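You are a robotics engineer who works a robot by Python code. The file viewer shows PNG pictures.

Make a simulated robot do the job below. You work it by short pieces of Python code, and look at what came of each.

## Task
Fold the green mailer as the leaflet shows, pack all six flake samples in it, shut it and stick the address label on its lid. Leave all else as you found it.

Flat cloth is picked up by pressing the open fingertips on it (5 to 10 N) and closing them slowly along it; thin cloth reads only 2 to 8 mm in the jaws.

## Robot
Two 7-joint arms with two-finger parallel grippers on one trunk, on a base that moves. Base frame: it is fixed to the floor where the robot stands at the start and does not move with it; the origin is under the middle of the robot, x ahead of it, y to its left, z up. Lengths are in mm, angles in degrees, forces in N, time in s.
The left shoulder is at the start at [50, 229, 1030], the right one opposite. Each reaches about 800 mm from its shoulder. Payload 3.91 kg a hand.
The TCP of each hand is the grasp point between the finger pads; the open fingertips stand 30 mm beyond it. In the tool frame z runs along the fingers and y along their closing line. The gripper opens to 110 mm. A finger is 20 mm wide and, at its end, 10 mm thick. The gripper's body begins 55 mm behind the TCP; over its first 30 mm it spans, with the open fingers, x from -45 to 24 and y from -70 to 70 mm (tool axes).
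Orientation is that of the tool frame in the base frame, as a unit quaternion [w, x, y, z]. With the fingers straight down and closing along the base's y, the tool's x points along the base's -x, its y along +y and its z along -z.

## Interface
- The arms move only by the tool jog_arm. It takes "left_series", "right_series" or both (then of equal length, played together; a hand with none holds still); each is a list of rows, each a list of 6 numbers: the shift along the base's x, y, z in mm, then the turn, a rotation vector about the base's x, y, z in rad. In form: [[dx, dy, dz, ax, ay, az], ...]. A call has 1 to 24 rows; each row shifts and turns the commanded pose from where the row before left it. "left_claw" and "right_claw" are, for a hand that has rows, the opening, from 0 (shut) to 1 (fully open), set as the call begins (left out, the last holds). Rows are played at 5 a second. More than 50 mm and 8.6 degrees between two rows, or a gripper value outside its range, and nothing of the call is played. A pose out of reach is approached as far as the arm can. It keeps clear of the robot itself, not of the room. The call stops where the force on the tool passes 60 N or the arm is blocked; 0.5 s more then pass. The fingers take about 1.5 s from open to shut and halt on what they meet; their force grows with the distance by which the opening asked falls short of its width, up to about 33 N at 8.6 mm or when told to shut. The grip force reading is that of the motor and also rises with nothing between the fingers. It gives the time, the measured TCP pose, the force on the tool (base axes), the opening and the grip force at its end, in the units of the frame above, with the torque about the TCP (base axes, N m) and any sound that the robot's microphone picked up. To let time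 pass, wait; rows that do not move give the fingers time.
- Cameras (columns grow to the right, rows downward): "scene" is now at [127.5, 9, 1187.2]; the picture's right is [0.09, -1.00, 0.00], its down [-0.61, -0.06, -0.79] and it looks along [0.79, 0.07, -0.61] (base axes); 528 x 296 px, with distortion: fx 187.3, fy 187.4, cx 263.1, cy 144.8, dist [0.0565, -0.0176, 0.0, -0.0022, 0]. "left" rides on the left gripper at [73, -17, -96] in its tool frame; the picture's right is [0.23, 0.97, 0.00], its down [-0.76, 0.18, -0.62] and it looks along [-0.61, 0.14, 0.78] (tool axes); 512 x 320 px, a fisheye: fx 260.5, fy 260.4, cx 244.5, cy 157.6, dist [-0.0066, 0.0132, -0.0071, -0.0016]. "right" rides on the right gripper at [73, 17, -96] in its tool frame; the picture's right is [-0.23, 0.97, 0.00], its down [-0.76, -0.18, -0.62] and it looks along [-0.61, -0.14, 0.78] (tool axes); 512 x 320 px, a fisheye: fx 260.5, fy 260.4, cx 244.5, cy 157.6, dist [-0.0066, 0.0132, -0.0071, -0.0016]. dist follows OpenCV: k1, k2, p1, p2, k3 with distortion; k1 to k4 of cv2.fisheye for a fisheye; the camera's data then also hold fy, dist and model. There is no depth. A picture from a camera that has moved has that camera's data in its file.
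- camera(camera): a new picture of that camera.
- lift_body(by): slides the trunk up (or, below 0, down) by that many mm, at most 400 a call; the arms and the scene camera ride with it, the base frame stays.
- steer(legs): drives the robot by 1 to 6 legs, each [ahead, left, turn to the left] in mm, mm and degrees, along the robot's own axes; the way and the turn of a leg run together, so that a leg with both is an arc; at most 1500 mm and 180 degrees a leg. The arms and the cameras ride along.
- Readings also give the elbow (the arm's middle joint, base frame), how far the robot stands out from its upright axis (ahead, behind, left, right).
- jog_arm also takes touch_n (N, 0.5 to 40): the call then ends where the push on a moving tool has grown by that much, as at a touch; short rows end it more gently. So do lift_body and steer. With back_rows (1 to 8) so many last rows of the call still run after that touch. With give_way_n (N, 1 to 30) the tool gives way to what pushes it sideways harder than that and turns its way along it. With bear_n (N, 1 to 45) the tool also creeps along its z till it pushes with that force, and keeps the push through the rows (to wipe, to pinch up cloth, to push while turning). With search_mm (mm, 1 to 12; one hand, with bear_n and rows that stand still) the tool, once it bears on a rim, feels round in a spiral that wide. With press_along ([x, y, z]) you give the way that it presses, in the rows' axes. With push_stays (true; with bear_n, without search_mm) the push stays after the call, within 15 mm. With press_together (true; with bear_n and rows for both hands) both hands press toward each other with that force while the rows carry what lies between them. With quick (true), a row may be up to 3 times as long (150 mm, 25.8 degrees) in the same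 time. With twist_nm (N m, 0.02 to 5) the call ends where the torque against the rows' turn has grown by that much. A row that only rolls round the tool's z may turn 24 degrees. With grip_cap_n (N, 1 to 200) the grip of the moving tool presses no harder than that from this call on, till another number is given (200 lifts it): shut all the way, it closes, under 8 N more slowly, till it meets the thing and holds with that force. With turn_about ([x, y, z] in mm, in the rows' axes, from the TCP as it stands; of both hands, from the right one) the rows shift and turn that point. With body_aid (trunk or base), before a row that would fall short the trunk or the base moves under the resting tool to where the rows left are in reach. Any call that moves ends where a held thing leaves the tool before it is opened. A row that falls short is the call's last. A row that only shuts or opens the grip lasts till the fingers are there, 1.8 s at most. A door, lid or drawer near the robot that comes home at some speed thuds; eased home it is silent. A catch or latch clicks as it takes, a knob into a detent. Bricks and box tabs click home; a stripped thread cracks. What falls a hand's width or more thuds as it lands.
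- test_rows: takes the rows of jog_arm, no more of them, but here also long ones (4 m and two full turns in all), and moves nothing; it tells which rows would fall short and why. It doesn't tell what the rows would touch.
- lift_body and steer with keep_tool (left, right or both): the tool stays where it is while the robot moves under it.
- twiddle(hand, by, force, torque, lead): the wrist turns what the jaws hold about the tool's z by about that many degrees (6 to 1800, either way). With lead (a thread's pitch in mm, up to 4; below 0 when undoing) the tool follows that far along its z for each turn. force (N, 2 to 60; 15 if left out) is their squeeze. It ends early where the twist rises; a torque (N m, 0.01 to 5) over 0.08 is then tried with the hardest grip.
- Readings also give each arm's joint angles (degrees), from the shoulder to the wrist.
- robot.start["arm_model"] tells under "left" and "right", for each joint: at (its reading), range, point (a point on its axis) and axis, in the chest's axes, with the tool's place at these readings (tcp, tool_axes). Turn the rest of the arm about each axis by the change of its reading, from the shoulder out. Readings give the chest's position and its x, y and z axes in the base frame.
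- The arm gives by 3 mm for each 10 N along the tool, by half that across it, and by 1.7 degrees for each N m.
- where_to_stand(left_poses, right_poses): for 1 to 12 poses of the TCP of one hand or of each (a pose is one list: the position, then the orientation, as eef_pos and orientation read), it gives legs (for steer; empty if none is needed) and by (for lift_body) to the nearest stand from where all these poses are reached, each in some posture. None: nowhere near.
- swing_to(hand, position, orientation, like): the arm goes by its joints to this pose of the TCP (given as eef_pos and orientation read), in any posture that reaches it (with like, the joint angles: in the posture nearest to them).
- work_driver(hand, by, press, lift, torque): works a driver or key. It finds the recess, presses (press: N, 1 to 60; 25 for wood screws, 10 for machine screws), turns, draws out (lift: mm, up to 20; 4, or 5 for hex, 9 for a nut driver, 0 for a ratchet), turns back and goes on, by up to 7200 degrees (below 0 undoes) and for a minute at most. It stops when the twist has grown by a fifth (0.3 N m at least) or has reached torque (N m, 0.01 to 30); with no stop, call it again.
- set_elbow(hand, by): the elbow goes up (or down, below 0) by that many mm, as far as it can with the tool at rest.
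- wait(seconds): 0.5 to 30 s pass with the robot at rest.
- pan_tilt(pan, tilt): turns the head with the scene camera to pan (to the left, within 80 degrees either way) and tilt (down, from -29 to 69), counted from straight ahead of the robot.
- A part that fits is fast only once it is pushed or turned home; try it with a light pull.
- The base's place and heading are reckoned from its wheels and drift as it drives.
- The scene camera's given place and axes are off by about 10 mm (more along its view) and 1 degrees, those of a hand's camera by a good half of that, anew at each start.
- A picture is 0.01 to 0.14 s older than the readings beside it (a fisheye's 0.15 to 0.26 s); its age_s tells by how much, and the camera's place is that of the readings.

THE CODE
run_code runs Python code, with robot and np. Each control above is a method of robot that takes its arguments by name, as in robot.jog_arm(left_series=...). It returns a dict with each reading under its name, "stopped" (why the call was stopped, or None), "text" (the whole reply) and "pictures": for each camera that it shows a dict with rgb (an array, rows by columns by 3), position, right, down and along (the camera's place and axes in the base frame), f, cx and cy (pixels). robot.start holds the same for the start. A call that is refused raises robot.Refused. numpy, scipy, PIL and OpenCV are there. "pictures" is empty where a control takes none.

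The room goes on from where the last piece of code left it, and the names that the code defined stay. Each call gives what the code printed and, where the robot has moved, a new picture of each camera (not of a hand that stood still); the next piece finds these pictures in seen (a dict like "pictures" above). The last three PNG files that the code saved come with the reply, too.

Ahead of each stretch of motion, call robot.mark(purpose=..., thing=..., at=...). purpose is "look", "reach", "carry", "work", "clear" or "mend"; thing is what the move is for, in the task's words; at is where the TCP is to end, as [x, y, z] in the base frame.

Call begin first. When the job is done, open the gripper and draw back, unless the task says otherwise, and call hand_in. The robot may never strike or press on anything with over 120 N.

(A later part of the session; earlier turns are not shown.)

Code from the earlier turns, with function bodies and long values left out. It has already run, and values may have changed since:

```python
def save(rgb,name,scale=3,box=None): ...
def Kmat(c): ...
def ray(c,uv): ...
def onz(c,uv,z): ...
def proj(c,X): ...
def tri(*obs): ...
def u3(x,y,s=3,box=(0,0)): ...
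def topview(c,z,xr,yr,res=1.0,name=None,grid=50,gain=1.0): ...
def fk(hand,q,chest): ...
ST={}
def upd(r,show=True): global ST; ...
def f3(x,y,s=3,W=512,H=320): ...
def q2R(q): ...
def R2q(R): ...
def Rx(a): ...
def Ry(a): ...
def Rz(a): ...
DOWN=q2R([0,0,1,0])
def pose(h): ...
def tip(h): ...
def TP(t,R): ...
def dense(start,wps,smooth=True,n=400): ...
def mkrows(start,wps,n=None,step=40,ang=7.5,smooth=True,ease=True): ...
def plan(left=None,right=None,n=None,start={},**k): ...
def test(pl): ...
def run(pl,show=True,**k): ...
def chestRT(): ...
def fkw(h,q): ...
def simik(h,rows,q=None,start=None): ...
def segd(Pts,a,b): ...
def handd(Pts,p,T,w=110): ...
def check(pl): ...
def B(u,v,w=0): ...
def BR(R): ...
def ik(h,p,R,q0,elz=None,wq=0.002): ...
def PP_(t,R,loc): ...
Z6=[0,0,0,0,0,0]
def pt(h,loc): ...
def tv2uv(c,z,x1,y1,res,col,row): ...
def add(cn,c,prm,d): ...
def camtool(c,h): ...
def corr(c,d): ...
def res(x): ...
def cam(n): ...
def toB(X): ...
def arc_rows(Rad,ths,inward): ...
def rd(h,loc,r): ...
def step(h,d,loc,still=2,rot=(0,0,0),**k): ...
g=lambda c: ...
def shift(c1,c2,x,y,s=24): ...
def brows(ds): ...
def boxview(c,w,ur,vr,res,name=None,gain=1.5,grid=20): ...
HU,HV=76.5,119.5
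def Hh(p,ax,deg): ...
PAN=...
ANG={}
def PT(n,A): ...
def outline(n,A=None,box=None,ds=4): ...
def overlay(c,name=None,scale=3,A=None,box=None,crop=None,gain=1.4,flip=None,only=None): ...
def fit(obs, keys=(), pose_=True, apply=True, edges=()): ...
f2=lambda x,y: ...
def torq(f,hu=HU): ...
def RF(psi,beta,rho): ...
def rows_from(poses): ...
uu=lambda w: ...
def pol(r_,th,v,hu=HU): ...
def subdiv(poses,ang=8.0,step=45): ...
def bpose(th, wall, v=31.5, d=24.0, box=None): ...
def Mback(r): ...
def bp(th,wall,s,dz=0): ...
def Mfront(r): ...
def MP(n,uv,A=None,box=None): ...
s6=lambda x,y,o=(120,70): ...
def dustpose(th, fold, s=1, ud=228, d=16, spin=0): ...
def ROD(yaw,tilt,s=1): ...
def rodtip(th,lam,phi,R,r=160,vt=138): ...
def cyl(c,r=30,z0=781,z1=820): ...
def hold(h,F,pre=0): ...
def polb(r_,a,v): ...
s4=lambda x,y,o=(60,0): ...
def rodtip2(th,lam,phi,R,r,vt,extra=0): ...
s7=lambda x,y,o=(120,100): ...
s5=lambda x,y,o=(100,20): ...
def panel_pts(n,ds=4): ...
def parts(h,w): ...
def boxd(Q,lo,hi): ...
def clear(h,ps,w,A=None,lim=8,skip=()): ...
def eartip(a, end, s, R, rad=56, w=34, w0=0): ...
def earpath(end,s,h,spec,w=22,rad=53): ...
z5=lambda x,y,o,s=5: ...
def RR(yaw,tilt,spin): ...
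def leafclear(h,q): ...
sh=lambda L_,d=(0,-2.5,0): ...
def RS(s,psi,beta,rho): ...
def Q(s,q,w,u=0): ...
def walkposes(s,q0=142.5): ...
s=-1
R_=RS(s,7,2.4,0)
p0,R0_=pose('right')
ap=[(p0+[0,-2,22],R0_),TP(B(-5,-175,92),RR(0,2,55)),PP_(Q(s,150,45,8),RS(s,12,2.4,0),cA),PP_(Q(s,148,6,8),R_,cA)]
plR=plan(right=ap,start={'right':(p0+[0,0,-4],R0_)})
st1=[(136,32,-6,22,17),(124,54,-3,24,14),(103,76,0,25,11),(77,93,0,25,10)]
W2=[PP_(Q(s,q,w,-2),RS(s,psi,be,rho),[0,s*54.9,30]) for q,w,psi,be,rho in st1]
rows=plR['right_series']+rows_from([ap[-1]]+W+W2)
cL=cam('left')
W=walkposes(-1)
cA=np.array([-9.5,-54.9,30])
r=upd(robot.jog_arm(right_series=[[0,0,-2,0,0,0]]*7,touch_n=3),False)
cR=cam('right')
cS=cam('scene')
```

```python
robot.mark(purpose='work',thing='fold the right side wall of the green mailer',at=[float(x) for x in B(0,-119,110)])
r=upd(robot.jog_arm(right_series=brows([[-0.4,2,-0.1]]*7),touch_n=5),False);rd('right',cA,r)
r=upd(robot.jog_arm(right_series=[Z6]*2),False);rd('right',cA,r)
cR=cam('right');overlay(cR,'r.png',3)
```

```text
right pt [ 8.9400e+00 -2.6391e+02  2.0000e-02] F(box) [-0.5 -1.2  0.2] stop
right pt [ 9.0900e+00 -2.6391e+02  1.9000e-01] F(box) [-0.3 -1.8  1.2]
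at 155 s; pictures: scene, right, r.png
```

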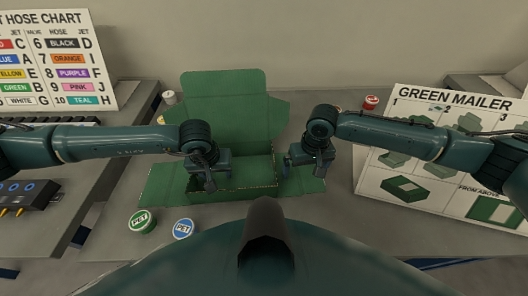

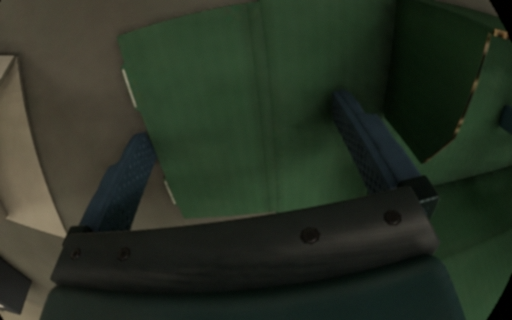

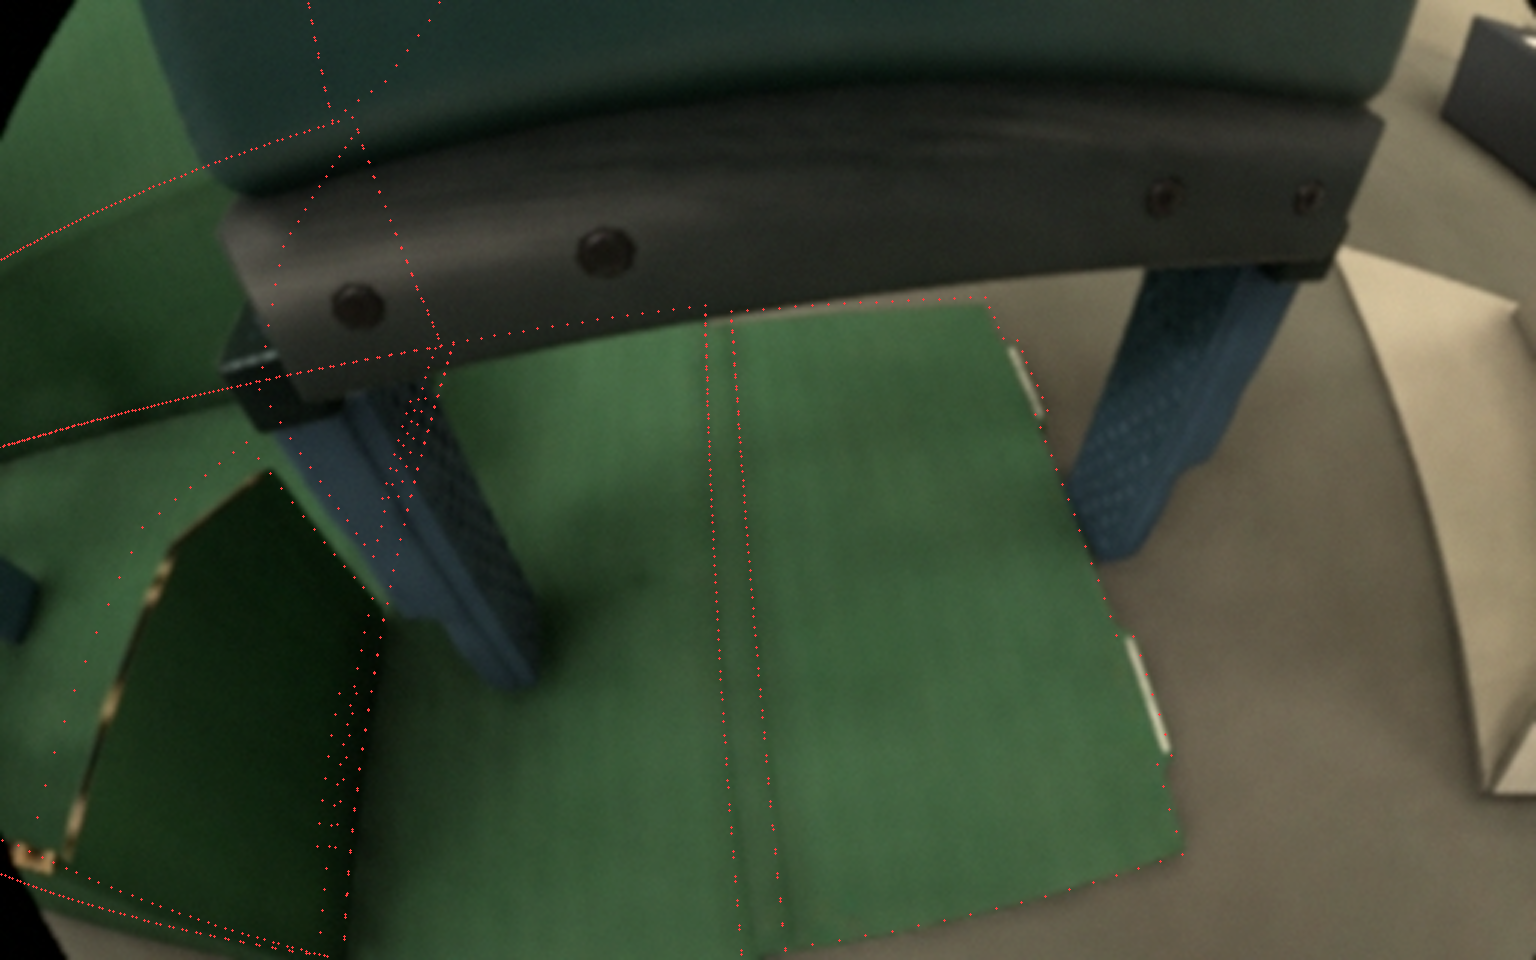

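```python
f=step('right',[0,4,-1],cA)
print(ST['left_force'],ST['left_torque'])
```

```text
right pt [  10.3  -263.34   -1.06] F(box) [ 1.  -7.5  3.5] 
[-0.9, 4.5, 20.7] [-0.06, 0.2, 0.0]
at 156 s; pictures: scene
```

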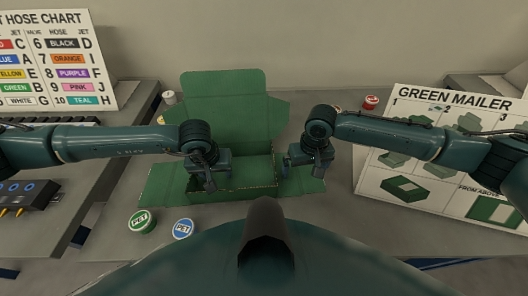

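```python
rows=rows_from(subdiv(W))
print(len(rows))
r=run({'right_series':rows+[Z6]});rd('right',cA,r)
cB=np.array([9.5,-54.9,23.5]);print(toB(pt('right',cB)))
cR=cam('right');overlay(cR,'r.png',3)
cS=cam('scene');overlay(cS,'s.png',5,crop=(130,60,370,230))
```

```text
8
t 158.5 stopped None
  left [570.0, 498.4, 814.1] [0.074, -0.027, 0.997, 0.002] F [-1.8, 4.6, 21.1] w 58.7 g 0.0 q [70.5, 41.3, -97.4, 112.9, -120.4, 76.1, -99.4] el [449.0, 775.1, 1073.6]
  right [583.3, 230.6, 844.2] [0.172, 0.067, 0.973, 0.139] F [0.4, -9.5, 2.1] w 109.9 g 0.8 q [52.3, 48.0, -75.4, 120.4, 47.0, -69.0, 79.2] el [392.0, -90.7, 1025.2]
  base [168.8, 360.7, -0.7] chest [166.1, 355.8, 1158.2]
  >> left_still pressing with: 22
  >> right joints allow a turn about the tool's z of: [150.0, -300.0]
right pt [   8.72 -262.06   23.32] F(box) [-0.1 -9.5  2.1] 
[ -11.15144339 -259.16579864   23.18233077]
at 158 s; pictures: scene, right, r.png, s.png
```

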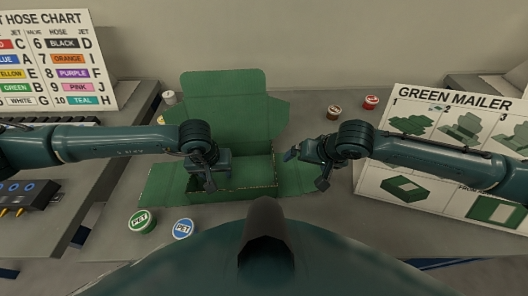

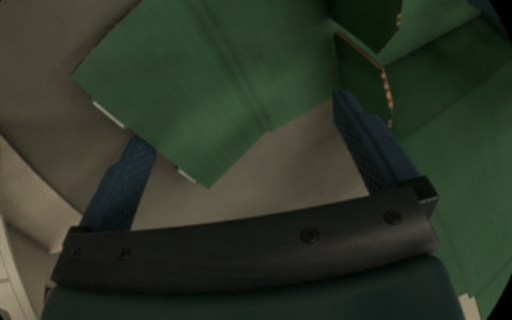

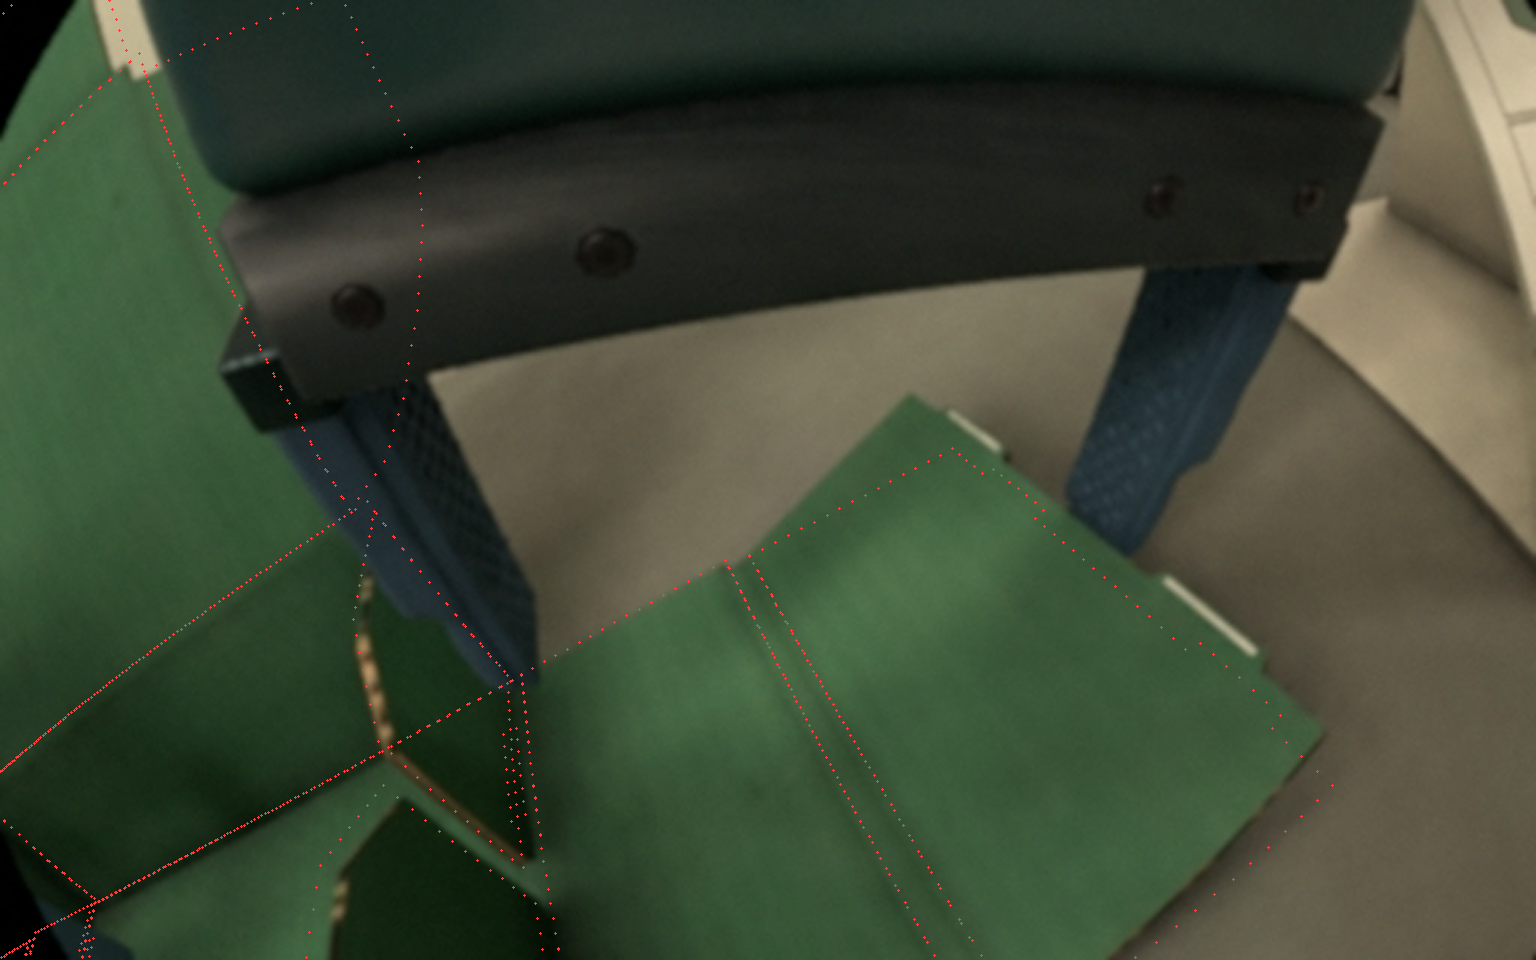

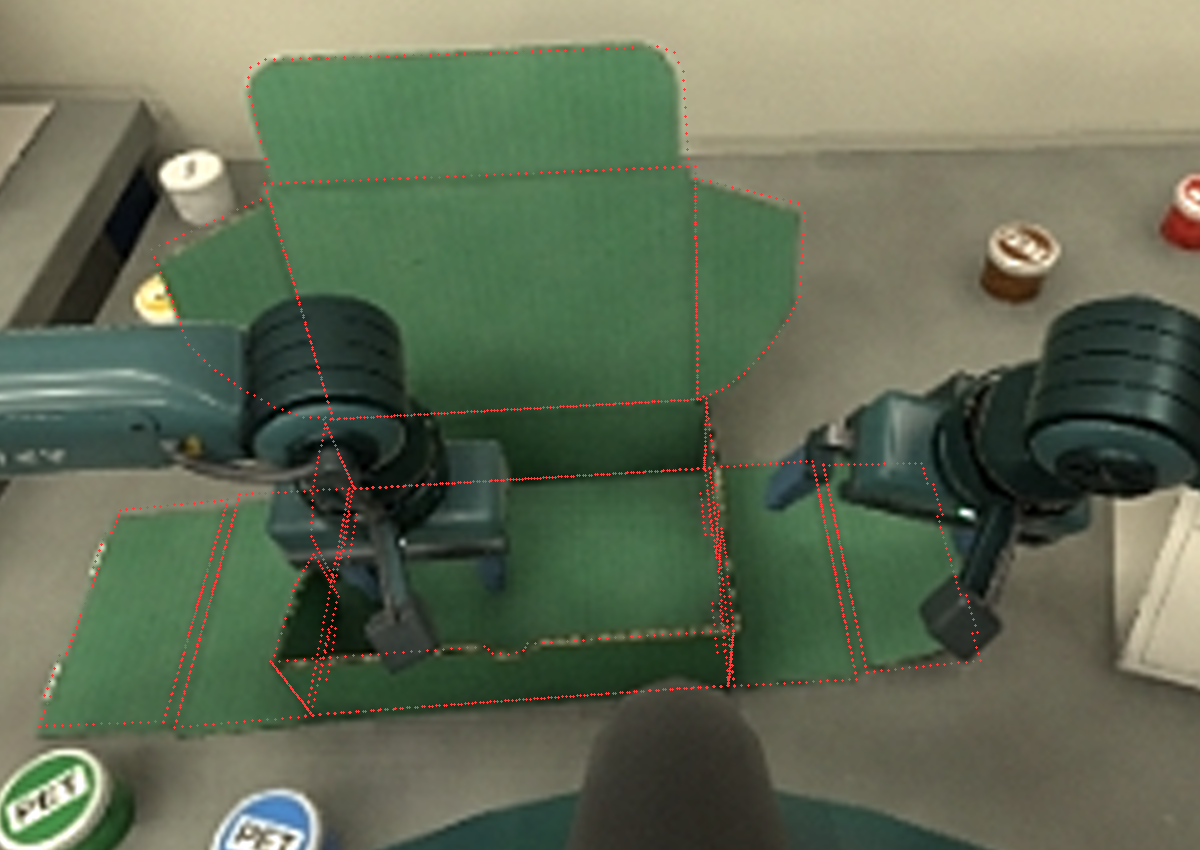

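```python
obs=[(cR,'inR',(70.7,-262),f3(911,394)),(cR,'inR',(-70.7,-262),f3(1325,735)),(cR,'outR',(77.5,-189.3),f3(730,567)),(cR,'inR',(-53,-265.3),f3(1257,650)),(cR,'inR',(53,-265.3),f3(950,410))]
fit(obs,('outR','strR','inR'),pose_=False,apply=False)
fit(obs,('outR','inR'),pose_=False,apply=False)
print(toB(MP('inR',(0,-262),dict(ANG,outR=1,inR=20))))
for loc in [(9.5,-54.9,30),(-9.5,-54.9,30),(0,54.9,30),(0,65,30)]: print(loc,toB(pt('right',loc)).round(1))
try: print(W2)
except Exception as e: print(e)
```

```text
box [574.8 445.2] 3.2 {'outR': np.float64(-2.4), 'strR': np.float64(-14.0), 'inR': np.float64(42.3)} res [ 0.9  0.8 -0.4 -1.1  0.3 -0.2 -2.2 -1.5  0.7  1.4]
box [574.8 445.2] 3.2 {'outR': np.float64(-3.6), 'inR': np.float64(29.5)} res [ 0.7  0.9 -0.7 -0.8 -0.3 -1.4 -2.4 -1.3  0.5  1.6]
[ 5.33675817e-14 -2.57604657e+02  2.67873938e+01]
(9.5, -54.9, 30) [  -8.8 -257.7   17.3]
(-9.5, -54.9, 30) [   8.7 -262.1   23.3]
(0, 54.9, 30) [  14.9 -156.    52.5]
(0, 65, 30) [  16.3 -146.4   55.5]
[(array([580.34163336, 230.5281047 , 859.86601187]), Rotation.from_matrix(array([[-0.94984499,  0.04510175,  0.30945166],
                            [ 0.15591302,  0.92608624,  0.34359191],
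                            [-0.27108232,  0.37460659, -0.88667033]]))), (array([579.07751945, 240.2617864 , 883.6221193 ]), Rotation.from_matrix(array([[-0.97065286, -0.00337725,  0.24046126],
                            [ 0.09481078,  0.91353922,  0.39554648],
                            [-0.22100665,  0.40673664, -0.88640925]]))), (array([577.49449402, 259.87325975, 906.59143338]), Rotation.from_matrix(array([[-0.98460329, -0.05077806,  0.16726612],
                            [ 0.02551469,  0.90488419,  0.42489247],
                            [-0.17293168,  0.42261826, -0.88965636]]))), (array([576.55405709, 285.8210024 , 923.67791063]), Rotation.from_matrix(array([[-0.98737252, -0.05077806,  0.15005694],
                            [ 0.01809541,  0.90488419,  0.42527304],
                            [-0.1573787 ,  0.42261826, -0.89253894]])))]
at 158 s; pictures: none, as the robot has not moved
```

```python
def padloc(s,op): return np.array([0,s*op/2,30.])
def strokeposes(s,pts):
    return [PP_(Q(s,q,w,u),RS(s,psi,be,rho),padloc(s,op)) for q,w,u,psi,be,rho,op in pts]
S1a=[(134,30,0,-6,22,17,110),(122,52,0,-3,25,14,110),(103,75,0,0,25,10,110),(77,93,0,0,25,9,110),(48,102,0,0,25,8,110)]
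P=[pose('right')]+strokeposes(-1,S1a)
for p_,x in zip(P[1:],S1a): print(x[:2],clear('right',p_,110,skip=('outR','strR','inR')), toB(p_[0]+p_[1].apply([0,60,30])).round(0))
pl={'right_series':rows_from(subdiv(P,step=18))}
check(pl)
```

```text
(134, 30) [] [  11. -147.   73.]
(122, 52) [] [   5. -137.  101.]
(103, 75) [] [   0. -118.  124.]
(77, 93) [] [ -0. -92. 142.]
(48, 102) [] [ -0. -63. 151.]
right q_end [ 64.  36. -71. 115.  73. -75.  72.] maxerr 0.0 elbow [ 452.  -43. 1051.] leaflet clear (arm,hand) [96 54]
9 rows: every row is in reach
at 158 s; pictures: scene
```

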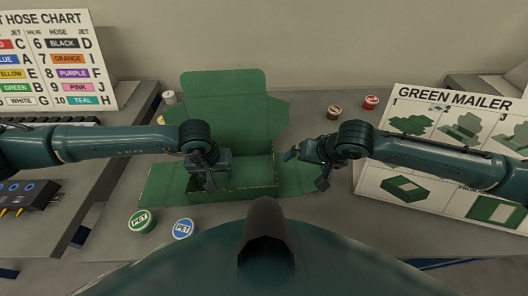

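```python
r=run(pl);rd('right',padloc(-1,110),r)
cR=cam('right');overlay(cR,'r.png',3,A=dict(ANG,outR=50,strR=15,inR=15))
cS=cam('scene');overlay(cS,'s.png',5,crop=(130,60,370,230),A=dict(ANG,outR=50,strR=15,inR=15))
```

```text
t 160.6 stopped None
  left [570.0, 498.4, 814.1] [0.074, -0.027, 0.997, 0.002] F [-1.5, 5.1, 20.6] w 58.7 g 0.1 q [70.3, 41.2, -97.5, 112.8, -120.6, 76.0, -99.3] el [453.6, 775.3, 1071.9]
  right [576.5, 319.1, 933.7] [0.06, -0.012, 0.973, 0.224] F [-1.3, -0.6, 0.8] w 109.9 g 0.5 q [64.1, 36.2, -71.0, 114.7, 73.7, -74.3, 71.3] el [451.5, -43.2, 1050.0]
  base [168.8, 360.7, -0.6] chest [166.3, 358.1, 1159.3]
  >> left_still pressing with: 22
  >> right joints allow a turn about the tool's z of: [120.0, -240.0]
right pt [  -1.35 -162.64  102.34] F(box) [-1.3 -0.5  0.8]
at 161 s; pictures: scene, right, r.png, s.png
```

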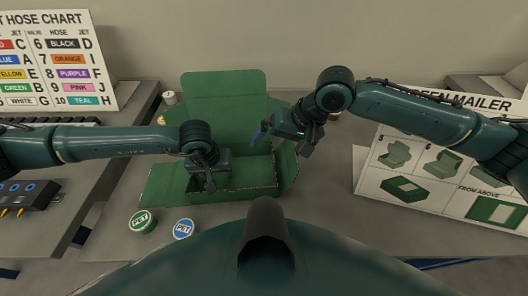

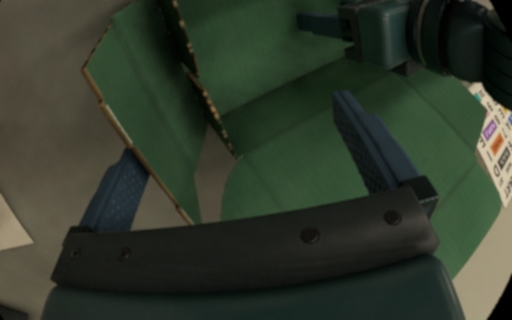

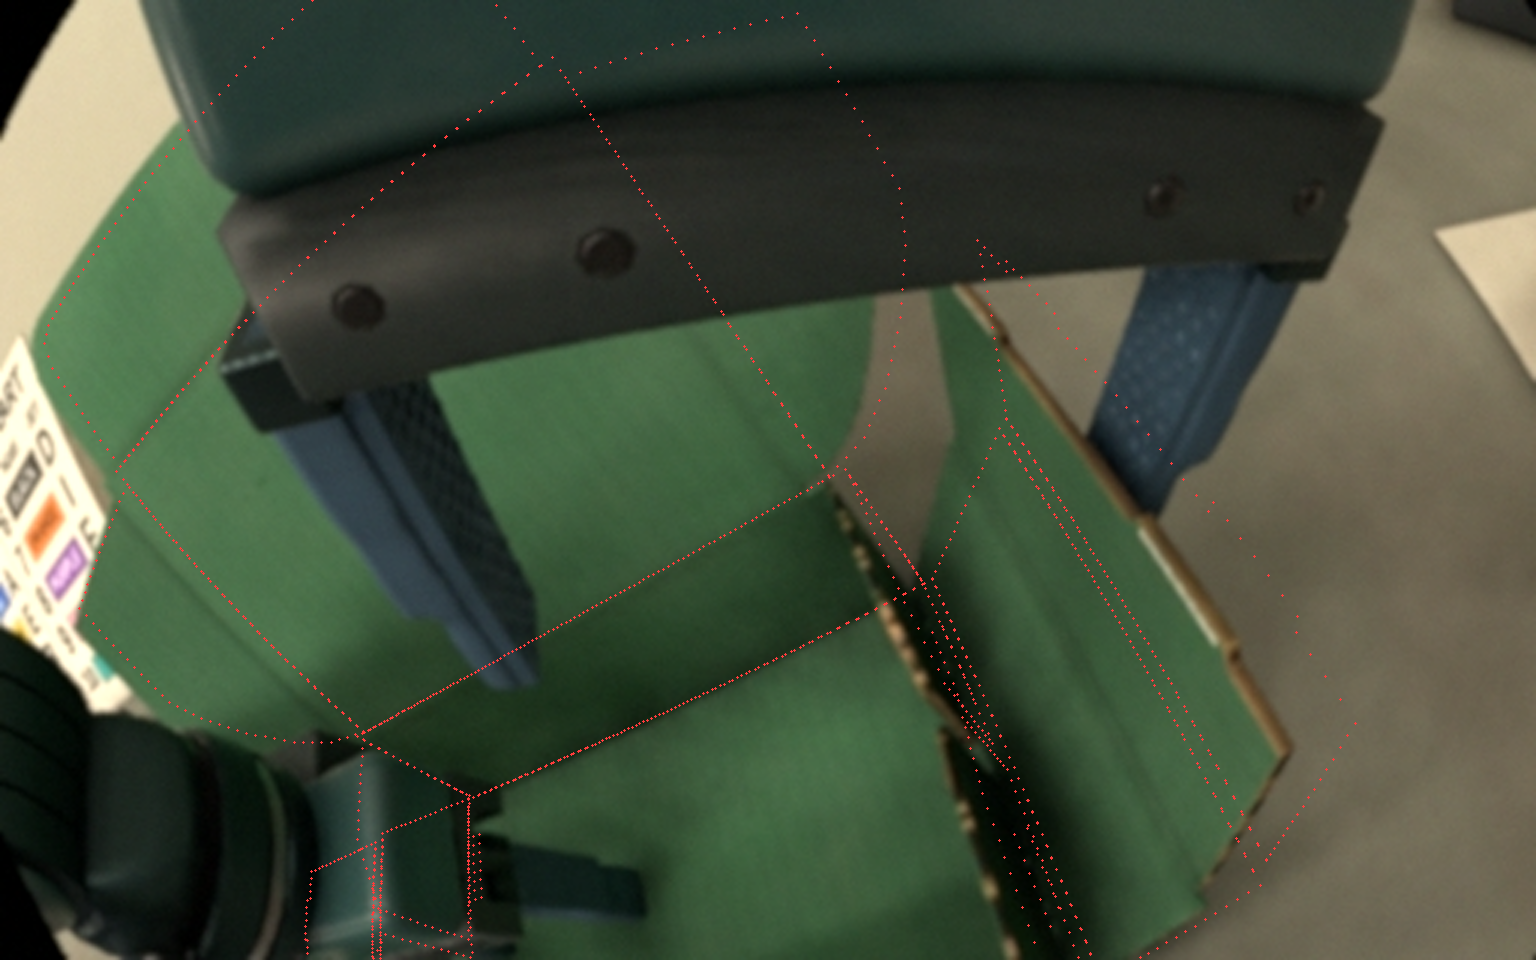

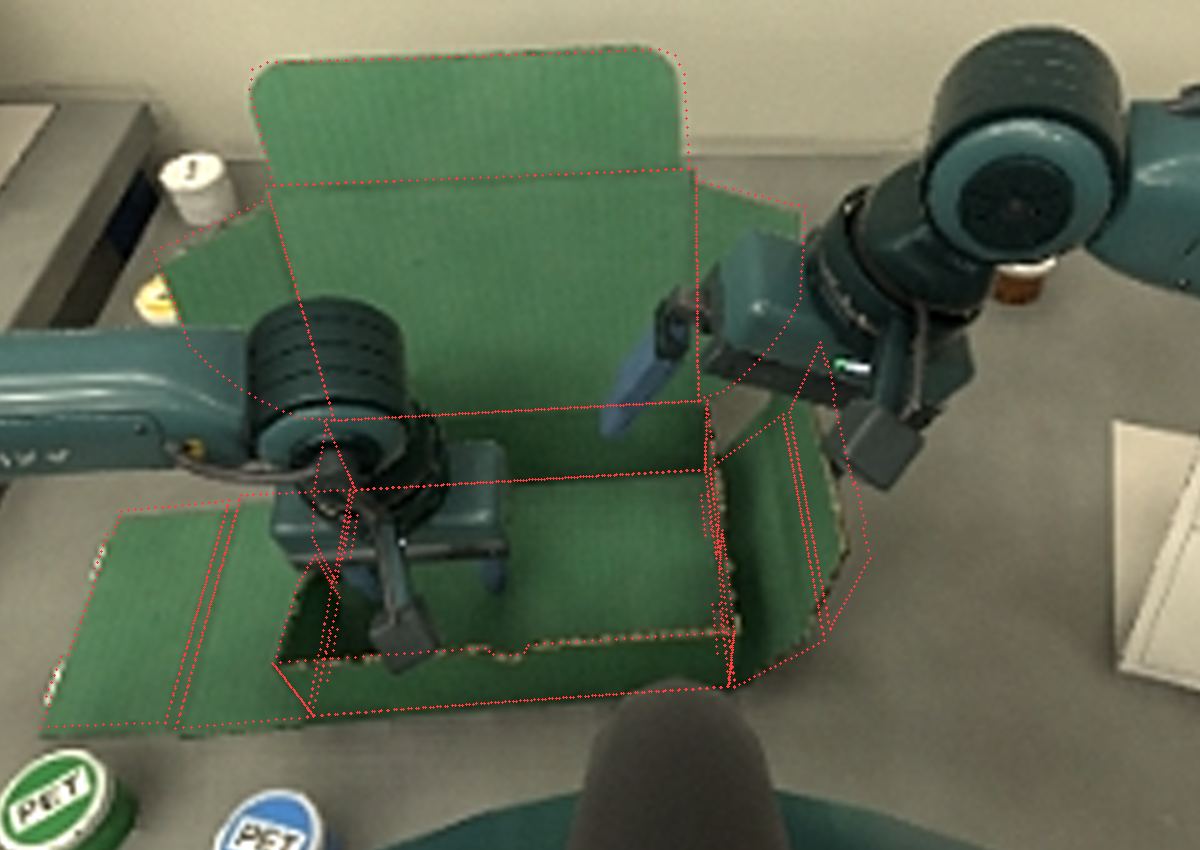

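```python
pts=[(31,105,95),(19,107,81),(7,107,66),(-5,105,51),(-16,101,46),(-25,95,46),(-33,87,46),(-39,77,46),(-41,69,46),(-41,69,46),(-38,85,46),(-30,108,46),(-8,132,46),(25,138,46),(58,130,46),(78,114,46)]
S1b=[(q,w,0,0,25,8,op) for q,w,op in pts]
P=[pose('right')]+strokeposes(-1,S1b)
pL,RL=pose('left')
def handgap(pa,wa,ha,pb,wb,hb):
    m=1e9
    for n,(lo,hi) in parts(ha,wa).items():
        g=np.array(np.meshgrid(*[np.linspace(lo[i],hi[i],7) for i in range(3)])).reshape(3,-1).T
        X=pa[1].apply(g)+pa[0];Y=pb[1].inv().apply(X-pb[0])
        for n2,b in parts(hb,wb).items():
            d=boxd(Y,*b).min()
            if d<m: m=d;nm=(n,n2)
    return round(m),nm
for p_,x in zip(P[1:],S1b): print(x[:2],clear('right',p_,x[-1],skip=('outR','strR','inR')), handgap(p_,x[-1],'right',pose('left'),59,'left'))
pl={'right_series':rows_from(P)}
check(pl)
```

```text
(31, 105) [] (38, ('tip+', 'body'))
(19, 107) [] (39, ('tip+', 'body'))
(7, 107) [] (40, ('tip+', 'body'))
(-5, 105) [] (42, ('tip+', 'body'))
(-16, 101) [] (36, ('tip+', 'body'))
(-25, 95) [] (27, ('tip+', 'body'))
(-33, 87) [] (19, ('tip+', 'body'))
(-39, 77) [] (13, ('tip+', 'body'))
(-41, 69) [] (11, ('tip+', 'body'))
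(-41, 69) [] (11, ('tip+', 'body'))
(-38, 85) [] (14, ('tip+', 'body'))
(-30, 108) [] (22, ('tip+', 'body'))
(-8, 132) [] (44, ('tip+', 'body'))
(25, 138) [] (77, ('tip+', 'body'))
(58, 130) [] (110, ('tip+', 'body'))
(78, 114) [] (130, ('tip+', 'body'))
right q_end [ 62.  47. -68. 117.  78. -73.  63.] maxerr 0.001 elbow [ 416.  -86. 1061.] leaflet clear (arm,hand) [83 85]
16 rows: every row is in reach
at 161 s; pictures: scene
```

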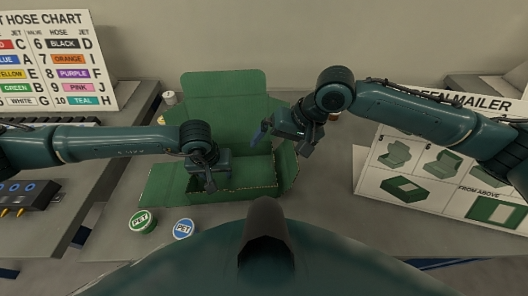

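```python
pts=[(31,105,95),(19,107,81),(7,107,66),(-5,105,51),(-16,101,46),(-24,95,46),(-31,87,46),(-35,78,46),(-36,70,46),(-36,70,46),(-35,85,46),(-28,108,46),(-8,132,46),(25,138,46),(58,130,46),(78,114,46)]
S1b=[(q,w,0,0,25,8,op) for q,w,op in pts]
P=[pose('right')]+strokeposes(-1,S1b)
rows=rows_from(P)
r=run({'right_series':rows[:10]},right_claw=46/110);rd('right',padloc(-1,46),r)
cR1=cam('right');cS1=cam('scene')
overlay(cR1,'r0.png',2,A=dict(ANG,outR=90,strR=45,inR=45))
if not r['stopped']:
    r=run({'right_series':rows[10:]});rd('right',padloc(-1,46),r)
cR=cam('right');overlay(cR,'r.png',3,A=dict(ANG,outR=57,strR=22,inR=22))
cS=cam('scene');overlay(cS,'s.png',5,crop=(130,60,370,230),A=dict(ANG,outR=57,strR=22,inR=22))
```

```text
t 162.8 stopped None
  left [569.9, 498.4, 814.1] [0.075, -0.027, 0.997, 0.002] F [-1.6, 5.2, 23.5] w 59.1 g 0.1 q [70.6, 41.4, -97.3, 113.1, -120.3, 76.2, -99.4] el [451.6, 775.5, 1071.0]
  right [576.8, 368.9, 889.5] [0.062, -0.012, 0.973, 0.22] F [-0.9, -4.4, 6.9] w 45.6 g 0.1 q [62.3, 27.3, -76.8, 108.6, 66.1, -71.0, 75.1] el [467.4, -0.9, 1027.6]
  base [168.9, 360.7, -0.6] chest [165.3, 357.2, 1155.7]
  >> left_still pressing with: 22
  >> right joints allow a turn about the tool's z of: [130.0, -250.0]
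right pt [  1.87 -84.41  72.12] F(box) [-1.1 -4.3  6.9] 
t 164.4 stopped None
  left [570.0, 498.4, 814.1] [0.074, -0.027, 0.997, 0.002] F [-1.7, 4.9, 21.4] w 59.1 g 0.0 q [70.5, 41.3, -97.4, 113.0, -120.3, 76.2, -99.3] el [452.7, 774.0, 1072.9]
  right [580.6, 256.0, 928.1] [0.061, -0.012, 0.973, 0.224] F [-0.4, -0.1, 0.5] w 45.6 g 0.1 q [62.3, 47.0, -68.8, 117.0, 78.6, -72.1, 62.9] el [417.0, -89.1, 1055.2]
  base [168.8, 360.7, -0.6] chest [165.7, 358.0, 1158.0]
  >> left_still pressing with: 22
  >> right joints allow a turn about the tool's z of: [110.0, -230.0]
right pt [  -0.71 -197.05  110.65] F(box) [-0.4 -0.1  0.5]
at 164 s; pictures: scene, right, r0.png, r.png, s.png
```

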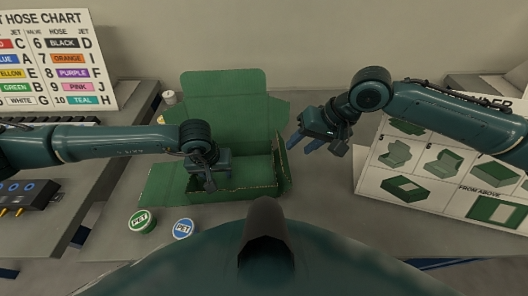

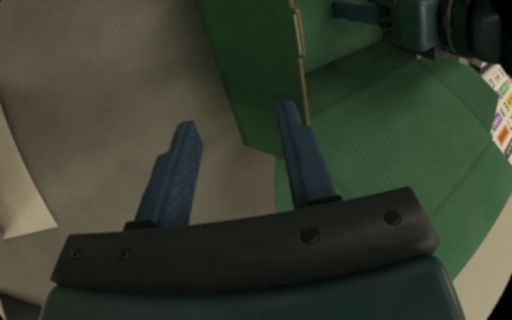

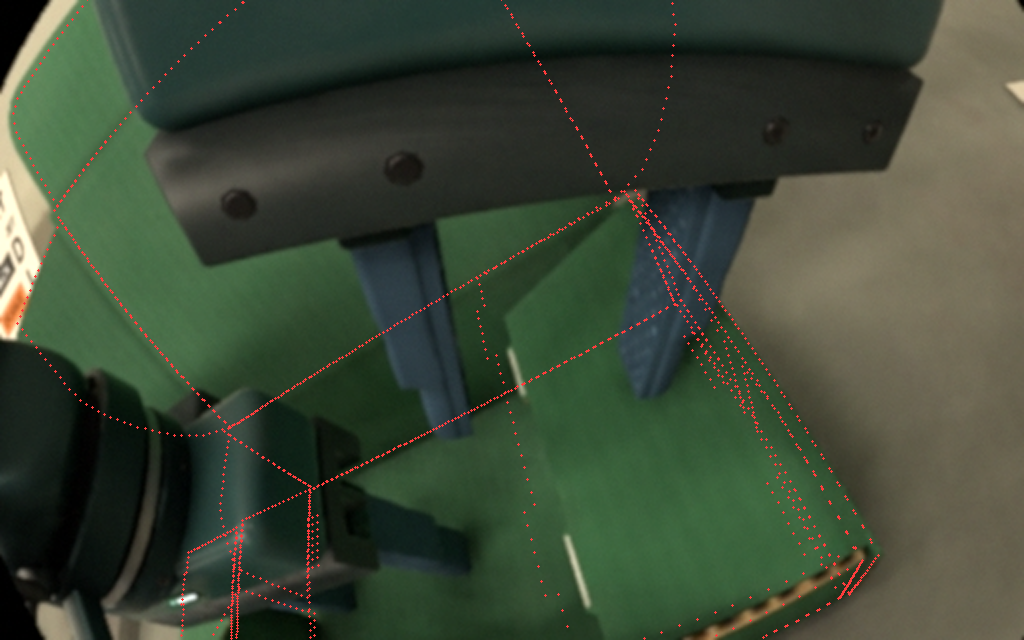

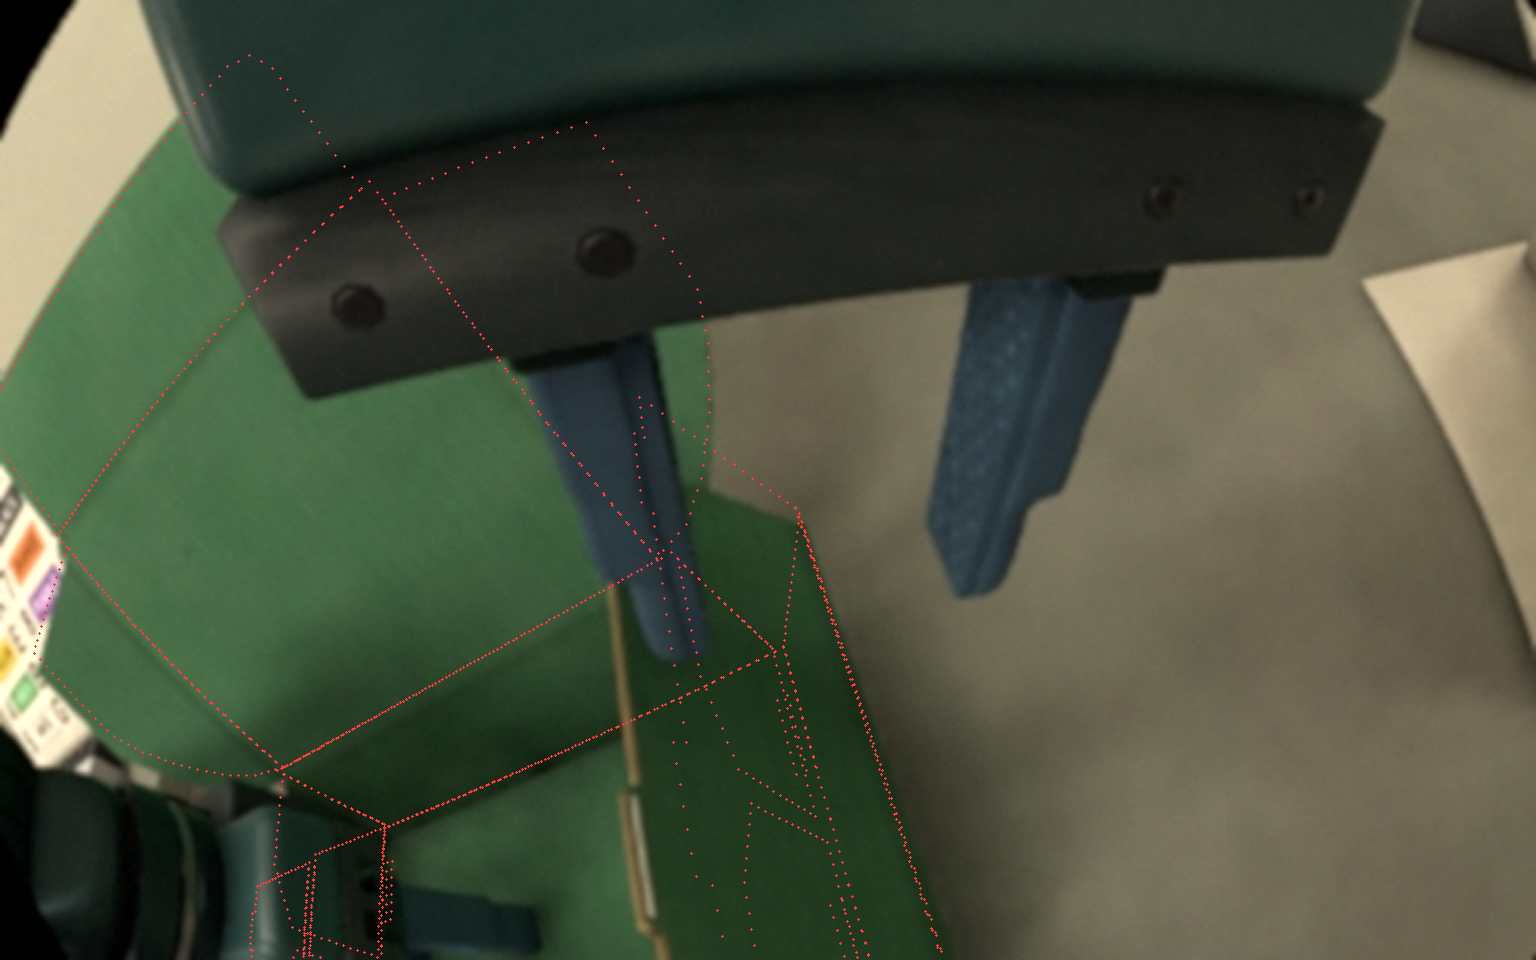

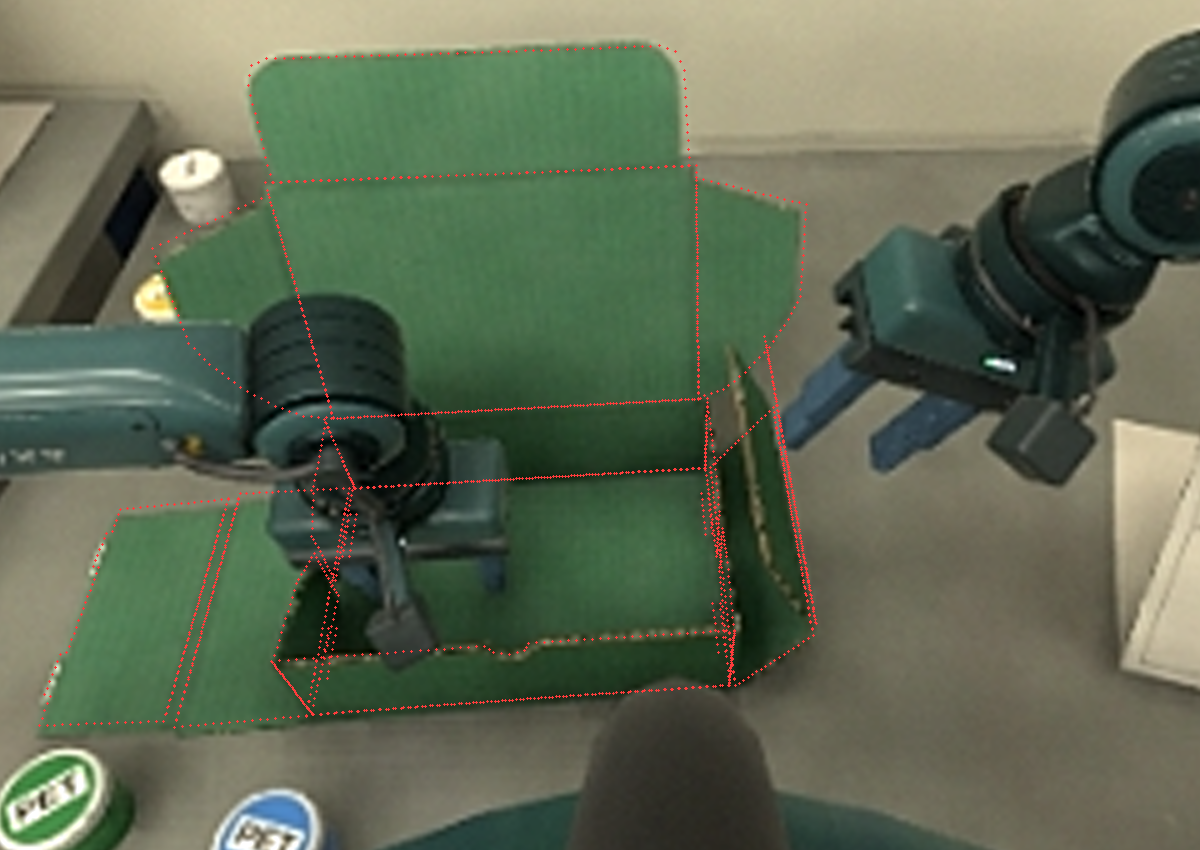

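```python
sx=lambda x,y:(130+x/5-.5,60+y/5-.5)
A0=dict(ANG);ANG.update(outR=57,strR=30,inR=30)
obs=[(cS,'inR',(70.7,-262),sx(729,347)),(cR,'outR',(77.5,-189.3),f3(803,522)),(cR,'inR',(-28,-262),f3(637,790))]
fit(obs,('outR','inR'),pose_=False,apply=False,edges=[(cR,'inR',f3(612,590)),(cS,'inR',sx(748,470))])
print(toB(MP('inR',(0,-262),dict(ANG,outR=57,strR=30,inR=35))),toB(MP('inR',(0,-196),dict(ANG,outR=57,strR=30,inR=35))))
print('heel',toB(pt('right',[0,33,30])),'shoulder',toB(pt('right',[0,39,5])))
# where the wall stood at the deepest point of the first stroke
ANG.update(outR=90,strR=50,inR=50)
obs=[(cR1,'inR',(70.7,-262),f2(506,318)),(cR1,'inR',(-29,-265.3),f2(566,537)),(cR1,'inR',(-53,-265.3),f2(587,607)),(cR1,'inR',(-73.7,-196),f2(865,553))]
fit(obs,('outR','strR','inR'),pose_=False,apply=False)
ANG.update(outR=57,strR=30,inR=35)
overlay(cR,'r.png',3)
```

```text
box [574.8 445.2] 3.2 {'outR': np.float64(55.1), 'inR': np.float64(33.0)} res [ 0.9  0.1 -1.   3.1  1.2  0.1  0.3  0.7]
[ 4.99883450e-14 -1.22891784e+02  1.23001198e+02] [-2.53018889e-15 -1.57866456e+02  6.70300235e+01]
heel [  -0.71968572 -146.60202648  134.95682125] shoulder [  -4.15946215 -151.94686284  159.86867912]
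box [574.8 445.2] 3.2 {'outR': np.float64(92.9), 'strR': np.float64(179.7), 'inR': np.float64(-82.7)} res [-2.3  3.9 -0.7  2.4 -1.   1.1  4.9 -0.5]
at 164 s; pictures: r.png
```

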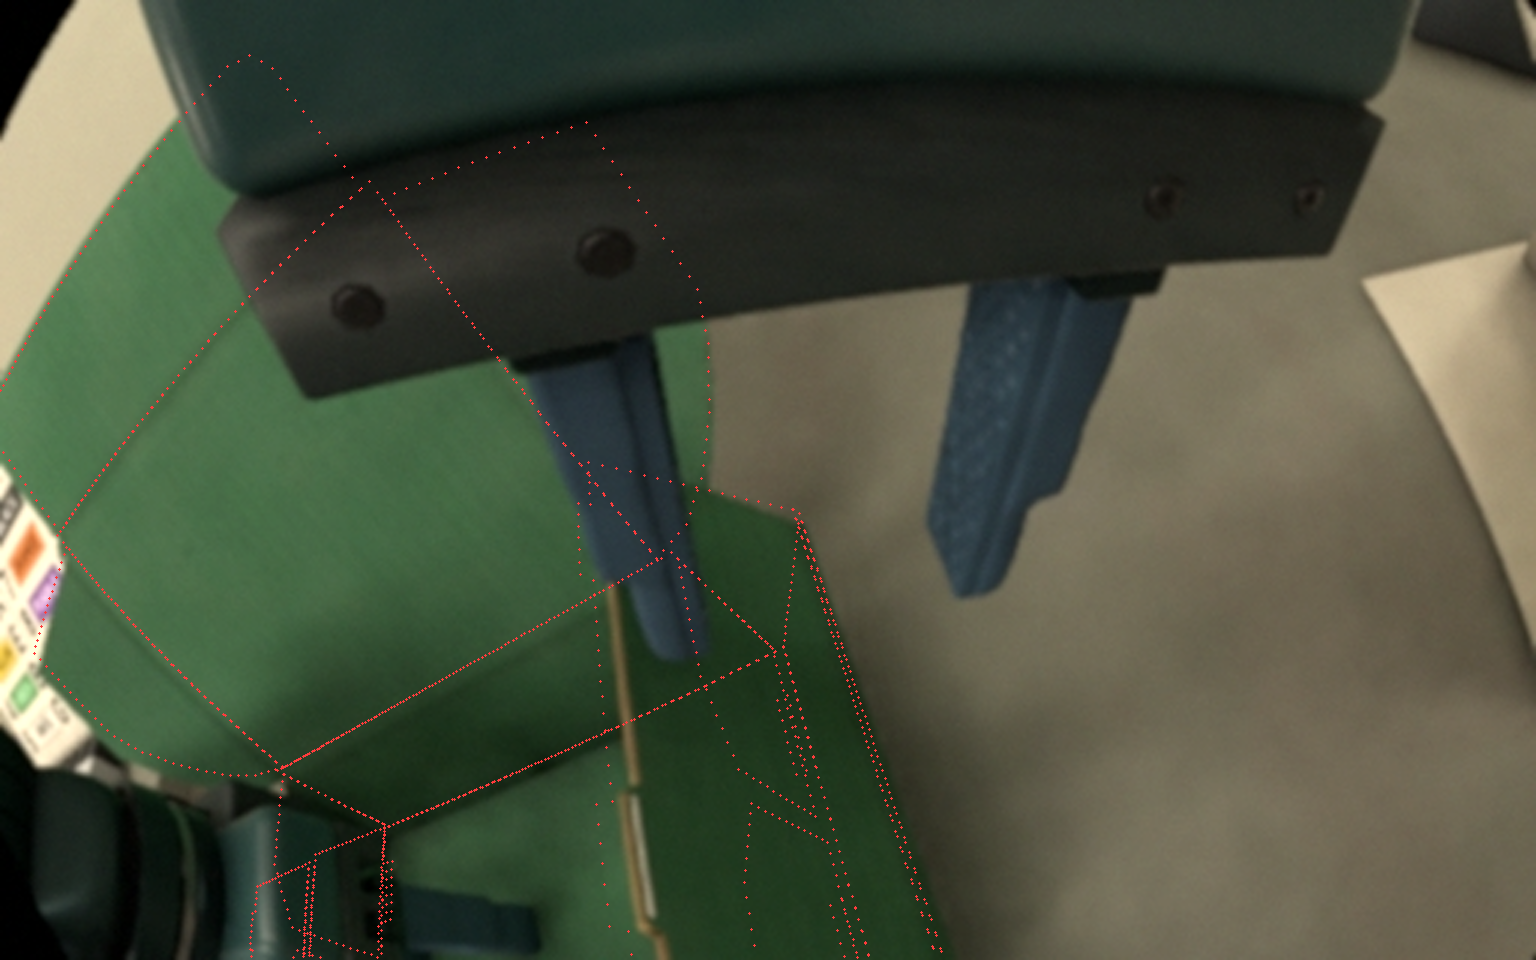

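```python
ANG.update(outR=55,strR=30,inR=33)
pts=[(79,96,25,8),(73,84,25,8),(58,79,25,8),(42,75,25,8),(25,66,25,8),(11,57,25,7),(5,49,24,6),(4,42,19,5),(3.5,36,14,4),(3,31,9,2),(3,27,5,0),(3,25,3,0)]
S2p=[(q,w,0,0,be,rho,46) for q,w,be,rho in pts]
P=[pose('right')]+strokeposes(-1,S2p)
for p_,x in zip(P[1:],S2p):
    a=toB(p_[0]+p_[1].apply([0,23,30]));b=toB(p_[0]+p_[1].apply([0,33,30]))
    print(x[:2],'inner pad',round(-a[1]-HV),round(a[2]),'heel',round(-b[1]-HV),round(b[2]),clear('right',p_,46,skip=('outR','strR','inR','efR','ebR')), handgap(p_,46,'right',pose('left'),59,'left'))
pl={'right_series':rows_from(P)}
check(pl)
```

```text
(79, 96) inner pad 37 115 heel 28 120 [] (131, ('tip+', 'body'))
(73, 84) inner pad 31 103 heel 22 108 [] (125, ('tip+', 'body'))
(58, 79) inner pad 16 98 heel 7 103 [] (110, ('tip+', 'body'))
(42, 75) inner pad 0 94 heel -9 99 [] (94, ('tip+', 'body'))
(25, 66) inner pad -17 85 heel -26 90 [] (77, ('tip+', 'body'))
(11, 57) inner pad -31 76 heel -40 81 [] (63, ('tip+', 'body'))
(5, 49) inner pad -37 68 heel -46 72 [] (57, ('body', 'body'))
(4, 42) inner pad -39 57 heel -49 60 [] (46, ('body', 'body'))
(3.5, 36) inner pad -41 47 heel -51 50 [] (36, ('body', 'body'))
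(3, 31) inner pad -42 38 heel -52 40 [] (27, ('body', 'body'))
(3, 27) inner pad -43 31 heel -53 32 [] (21, ('body', 'body'))
(3, 25) inner pad -43 27 heel -53 28 [] (17, ('body', 'body'))
right q_end [ 65.  18. -84.  95.  67. -87.  72.] maxerr 0.001 elbow [ 487.   49. 1034.] leaflet clear (arm,hand) [80 78]
12 rows: every row is in reach
at 164 s; pictures: scene
```

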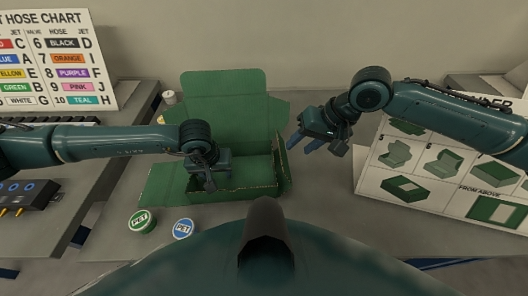

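```python
r=run({'right_series':pl['right_series']+[Z6]});rd('right',padloc(-1,46),r);print(ST['right_torque'])
ANG.update(outR=90,strR=70,inR=70)
cR=cam('right');overlay(cR,'r.png',3)
cS=cam('scene');overlay(cS,'s.png',5,crop=(130,60,370,230))
cL=cam('left');overlay(cL,'l.png',2)
```

```text
t 167.1 stopped None
  left [570.0, 498.4, 814.1] [0.074, -0.027, 0.997, 0.002] F [-2.3, 4.4, 21.2] w 59.1 g 0.0 q [70.4, 41.2, -97.5, 112.8, -120.5, 76.1, -99.4] el [453.0, 774.6, 1073.4]
  right [581.4, 343.7, 839.0] [-0.002, -0.028, 0.999, 0.022] F [-0.7, 0.1, 2.2] w 45.8 g 0.3 q [65.2, 17.9, -83.7, 95.0, 67.3, -88.0, 72.1] el [490.3, 50.0, 1033.6]
  base [168.8, 360.7, -0.6] chest [165.8, 357.6, 1158.5]
  >> left_still pressing with: 22
  >> right joints allow a turn about the tool's z of: [120.0, -250.0]
right pt [   0.79 -123.37   27.31] F(box) [-0.7  0.1  2.2] 
[0.06, 0.03, 0.05]
at 167 s; pictures: scene, right, r.png, s.png, l.png
```

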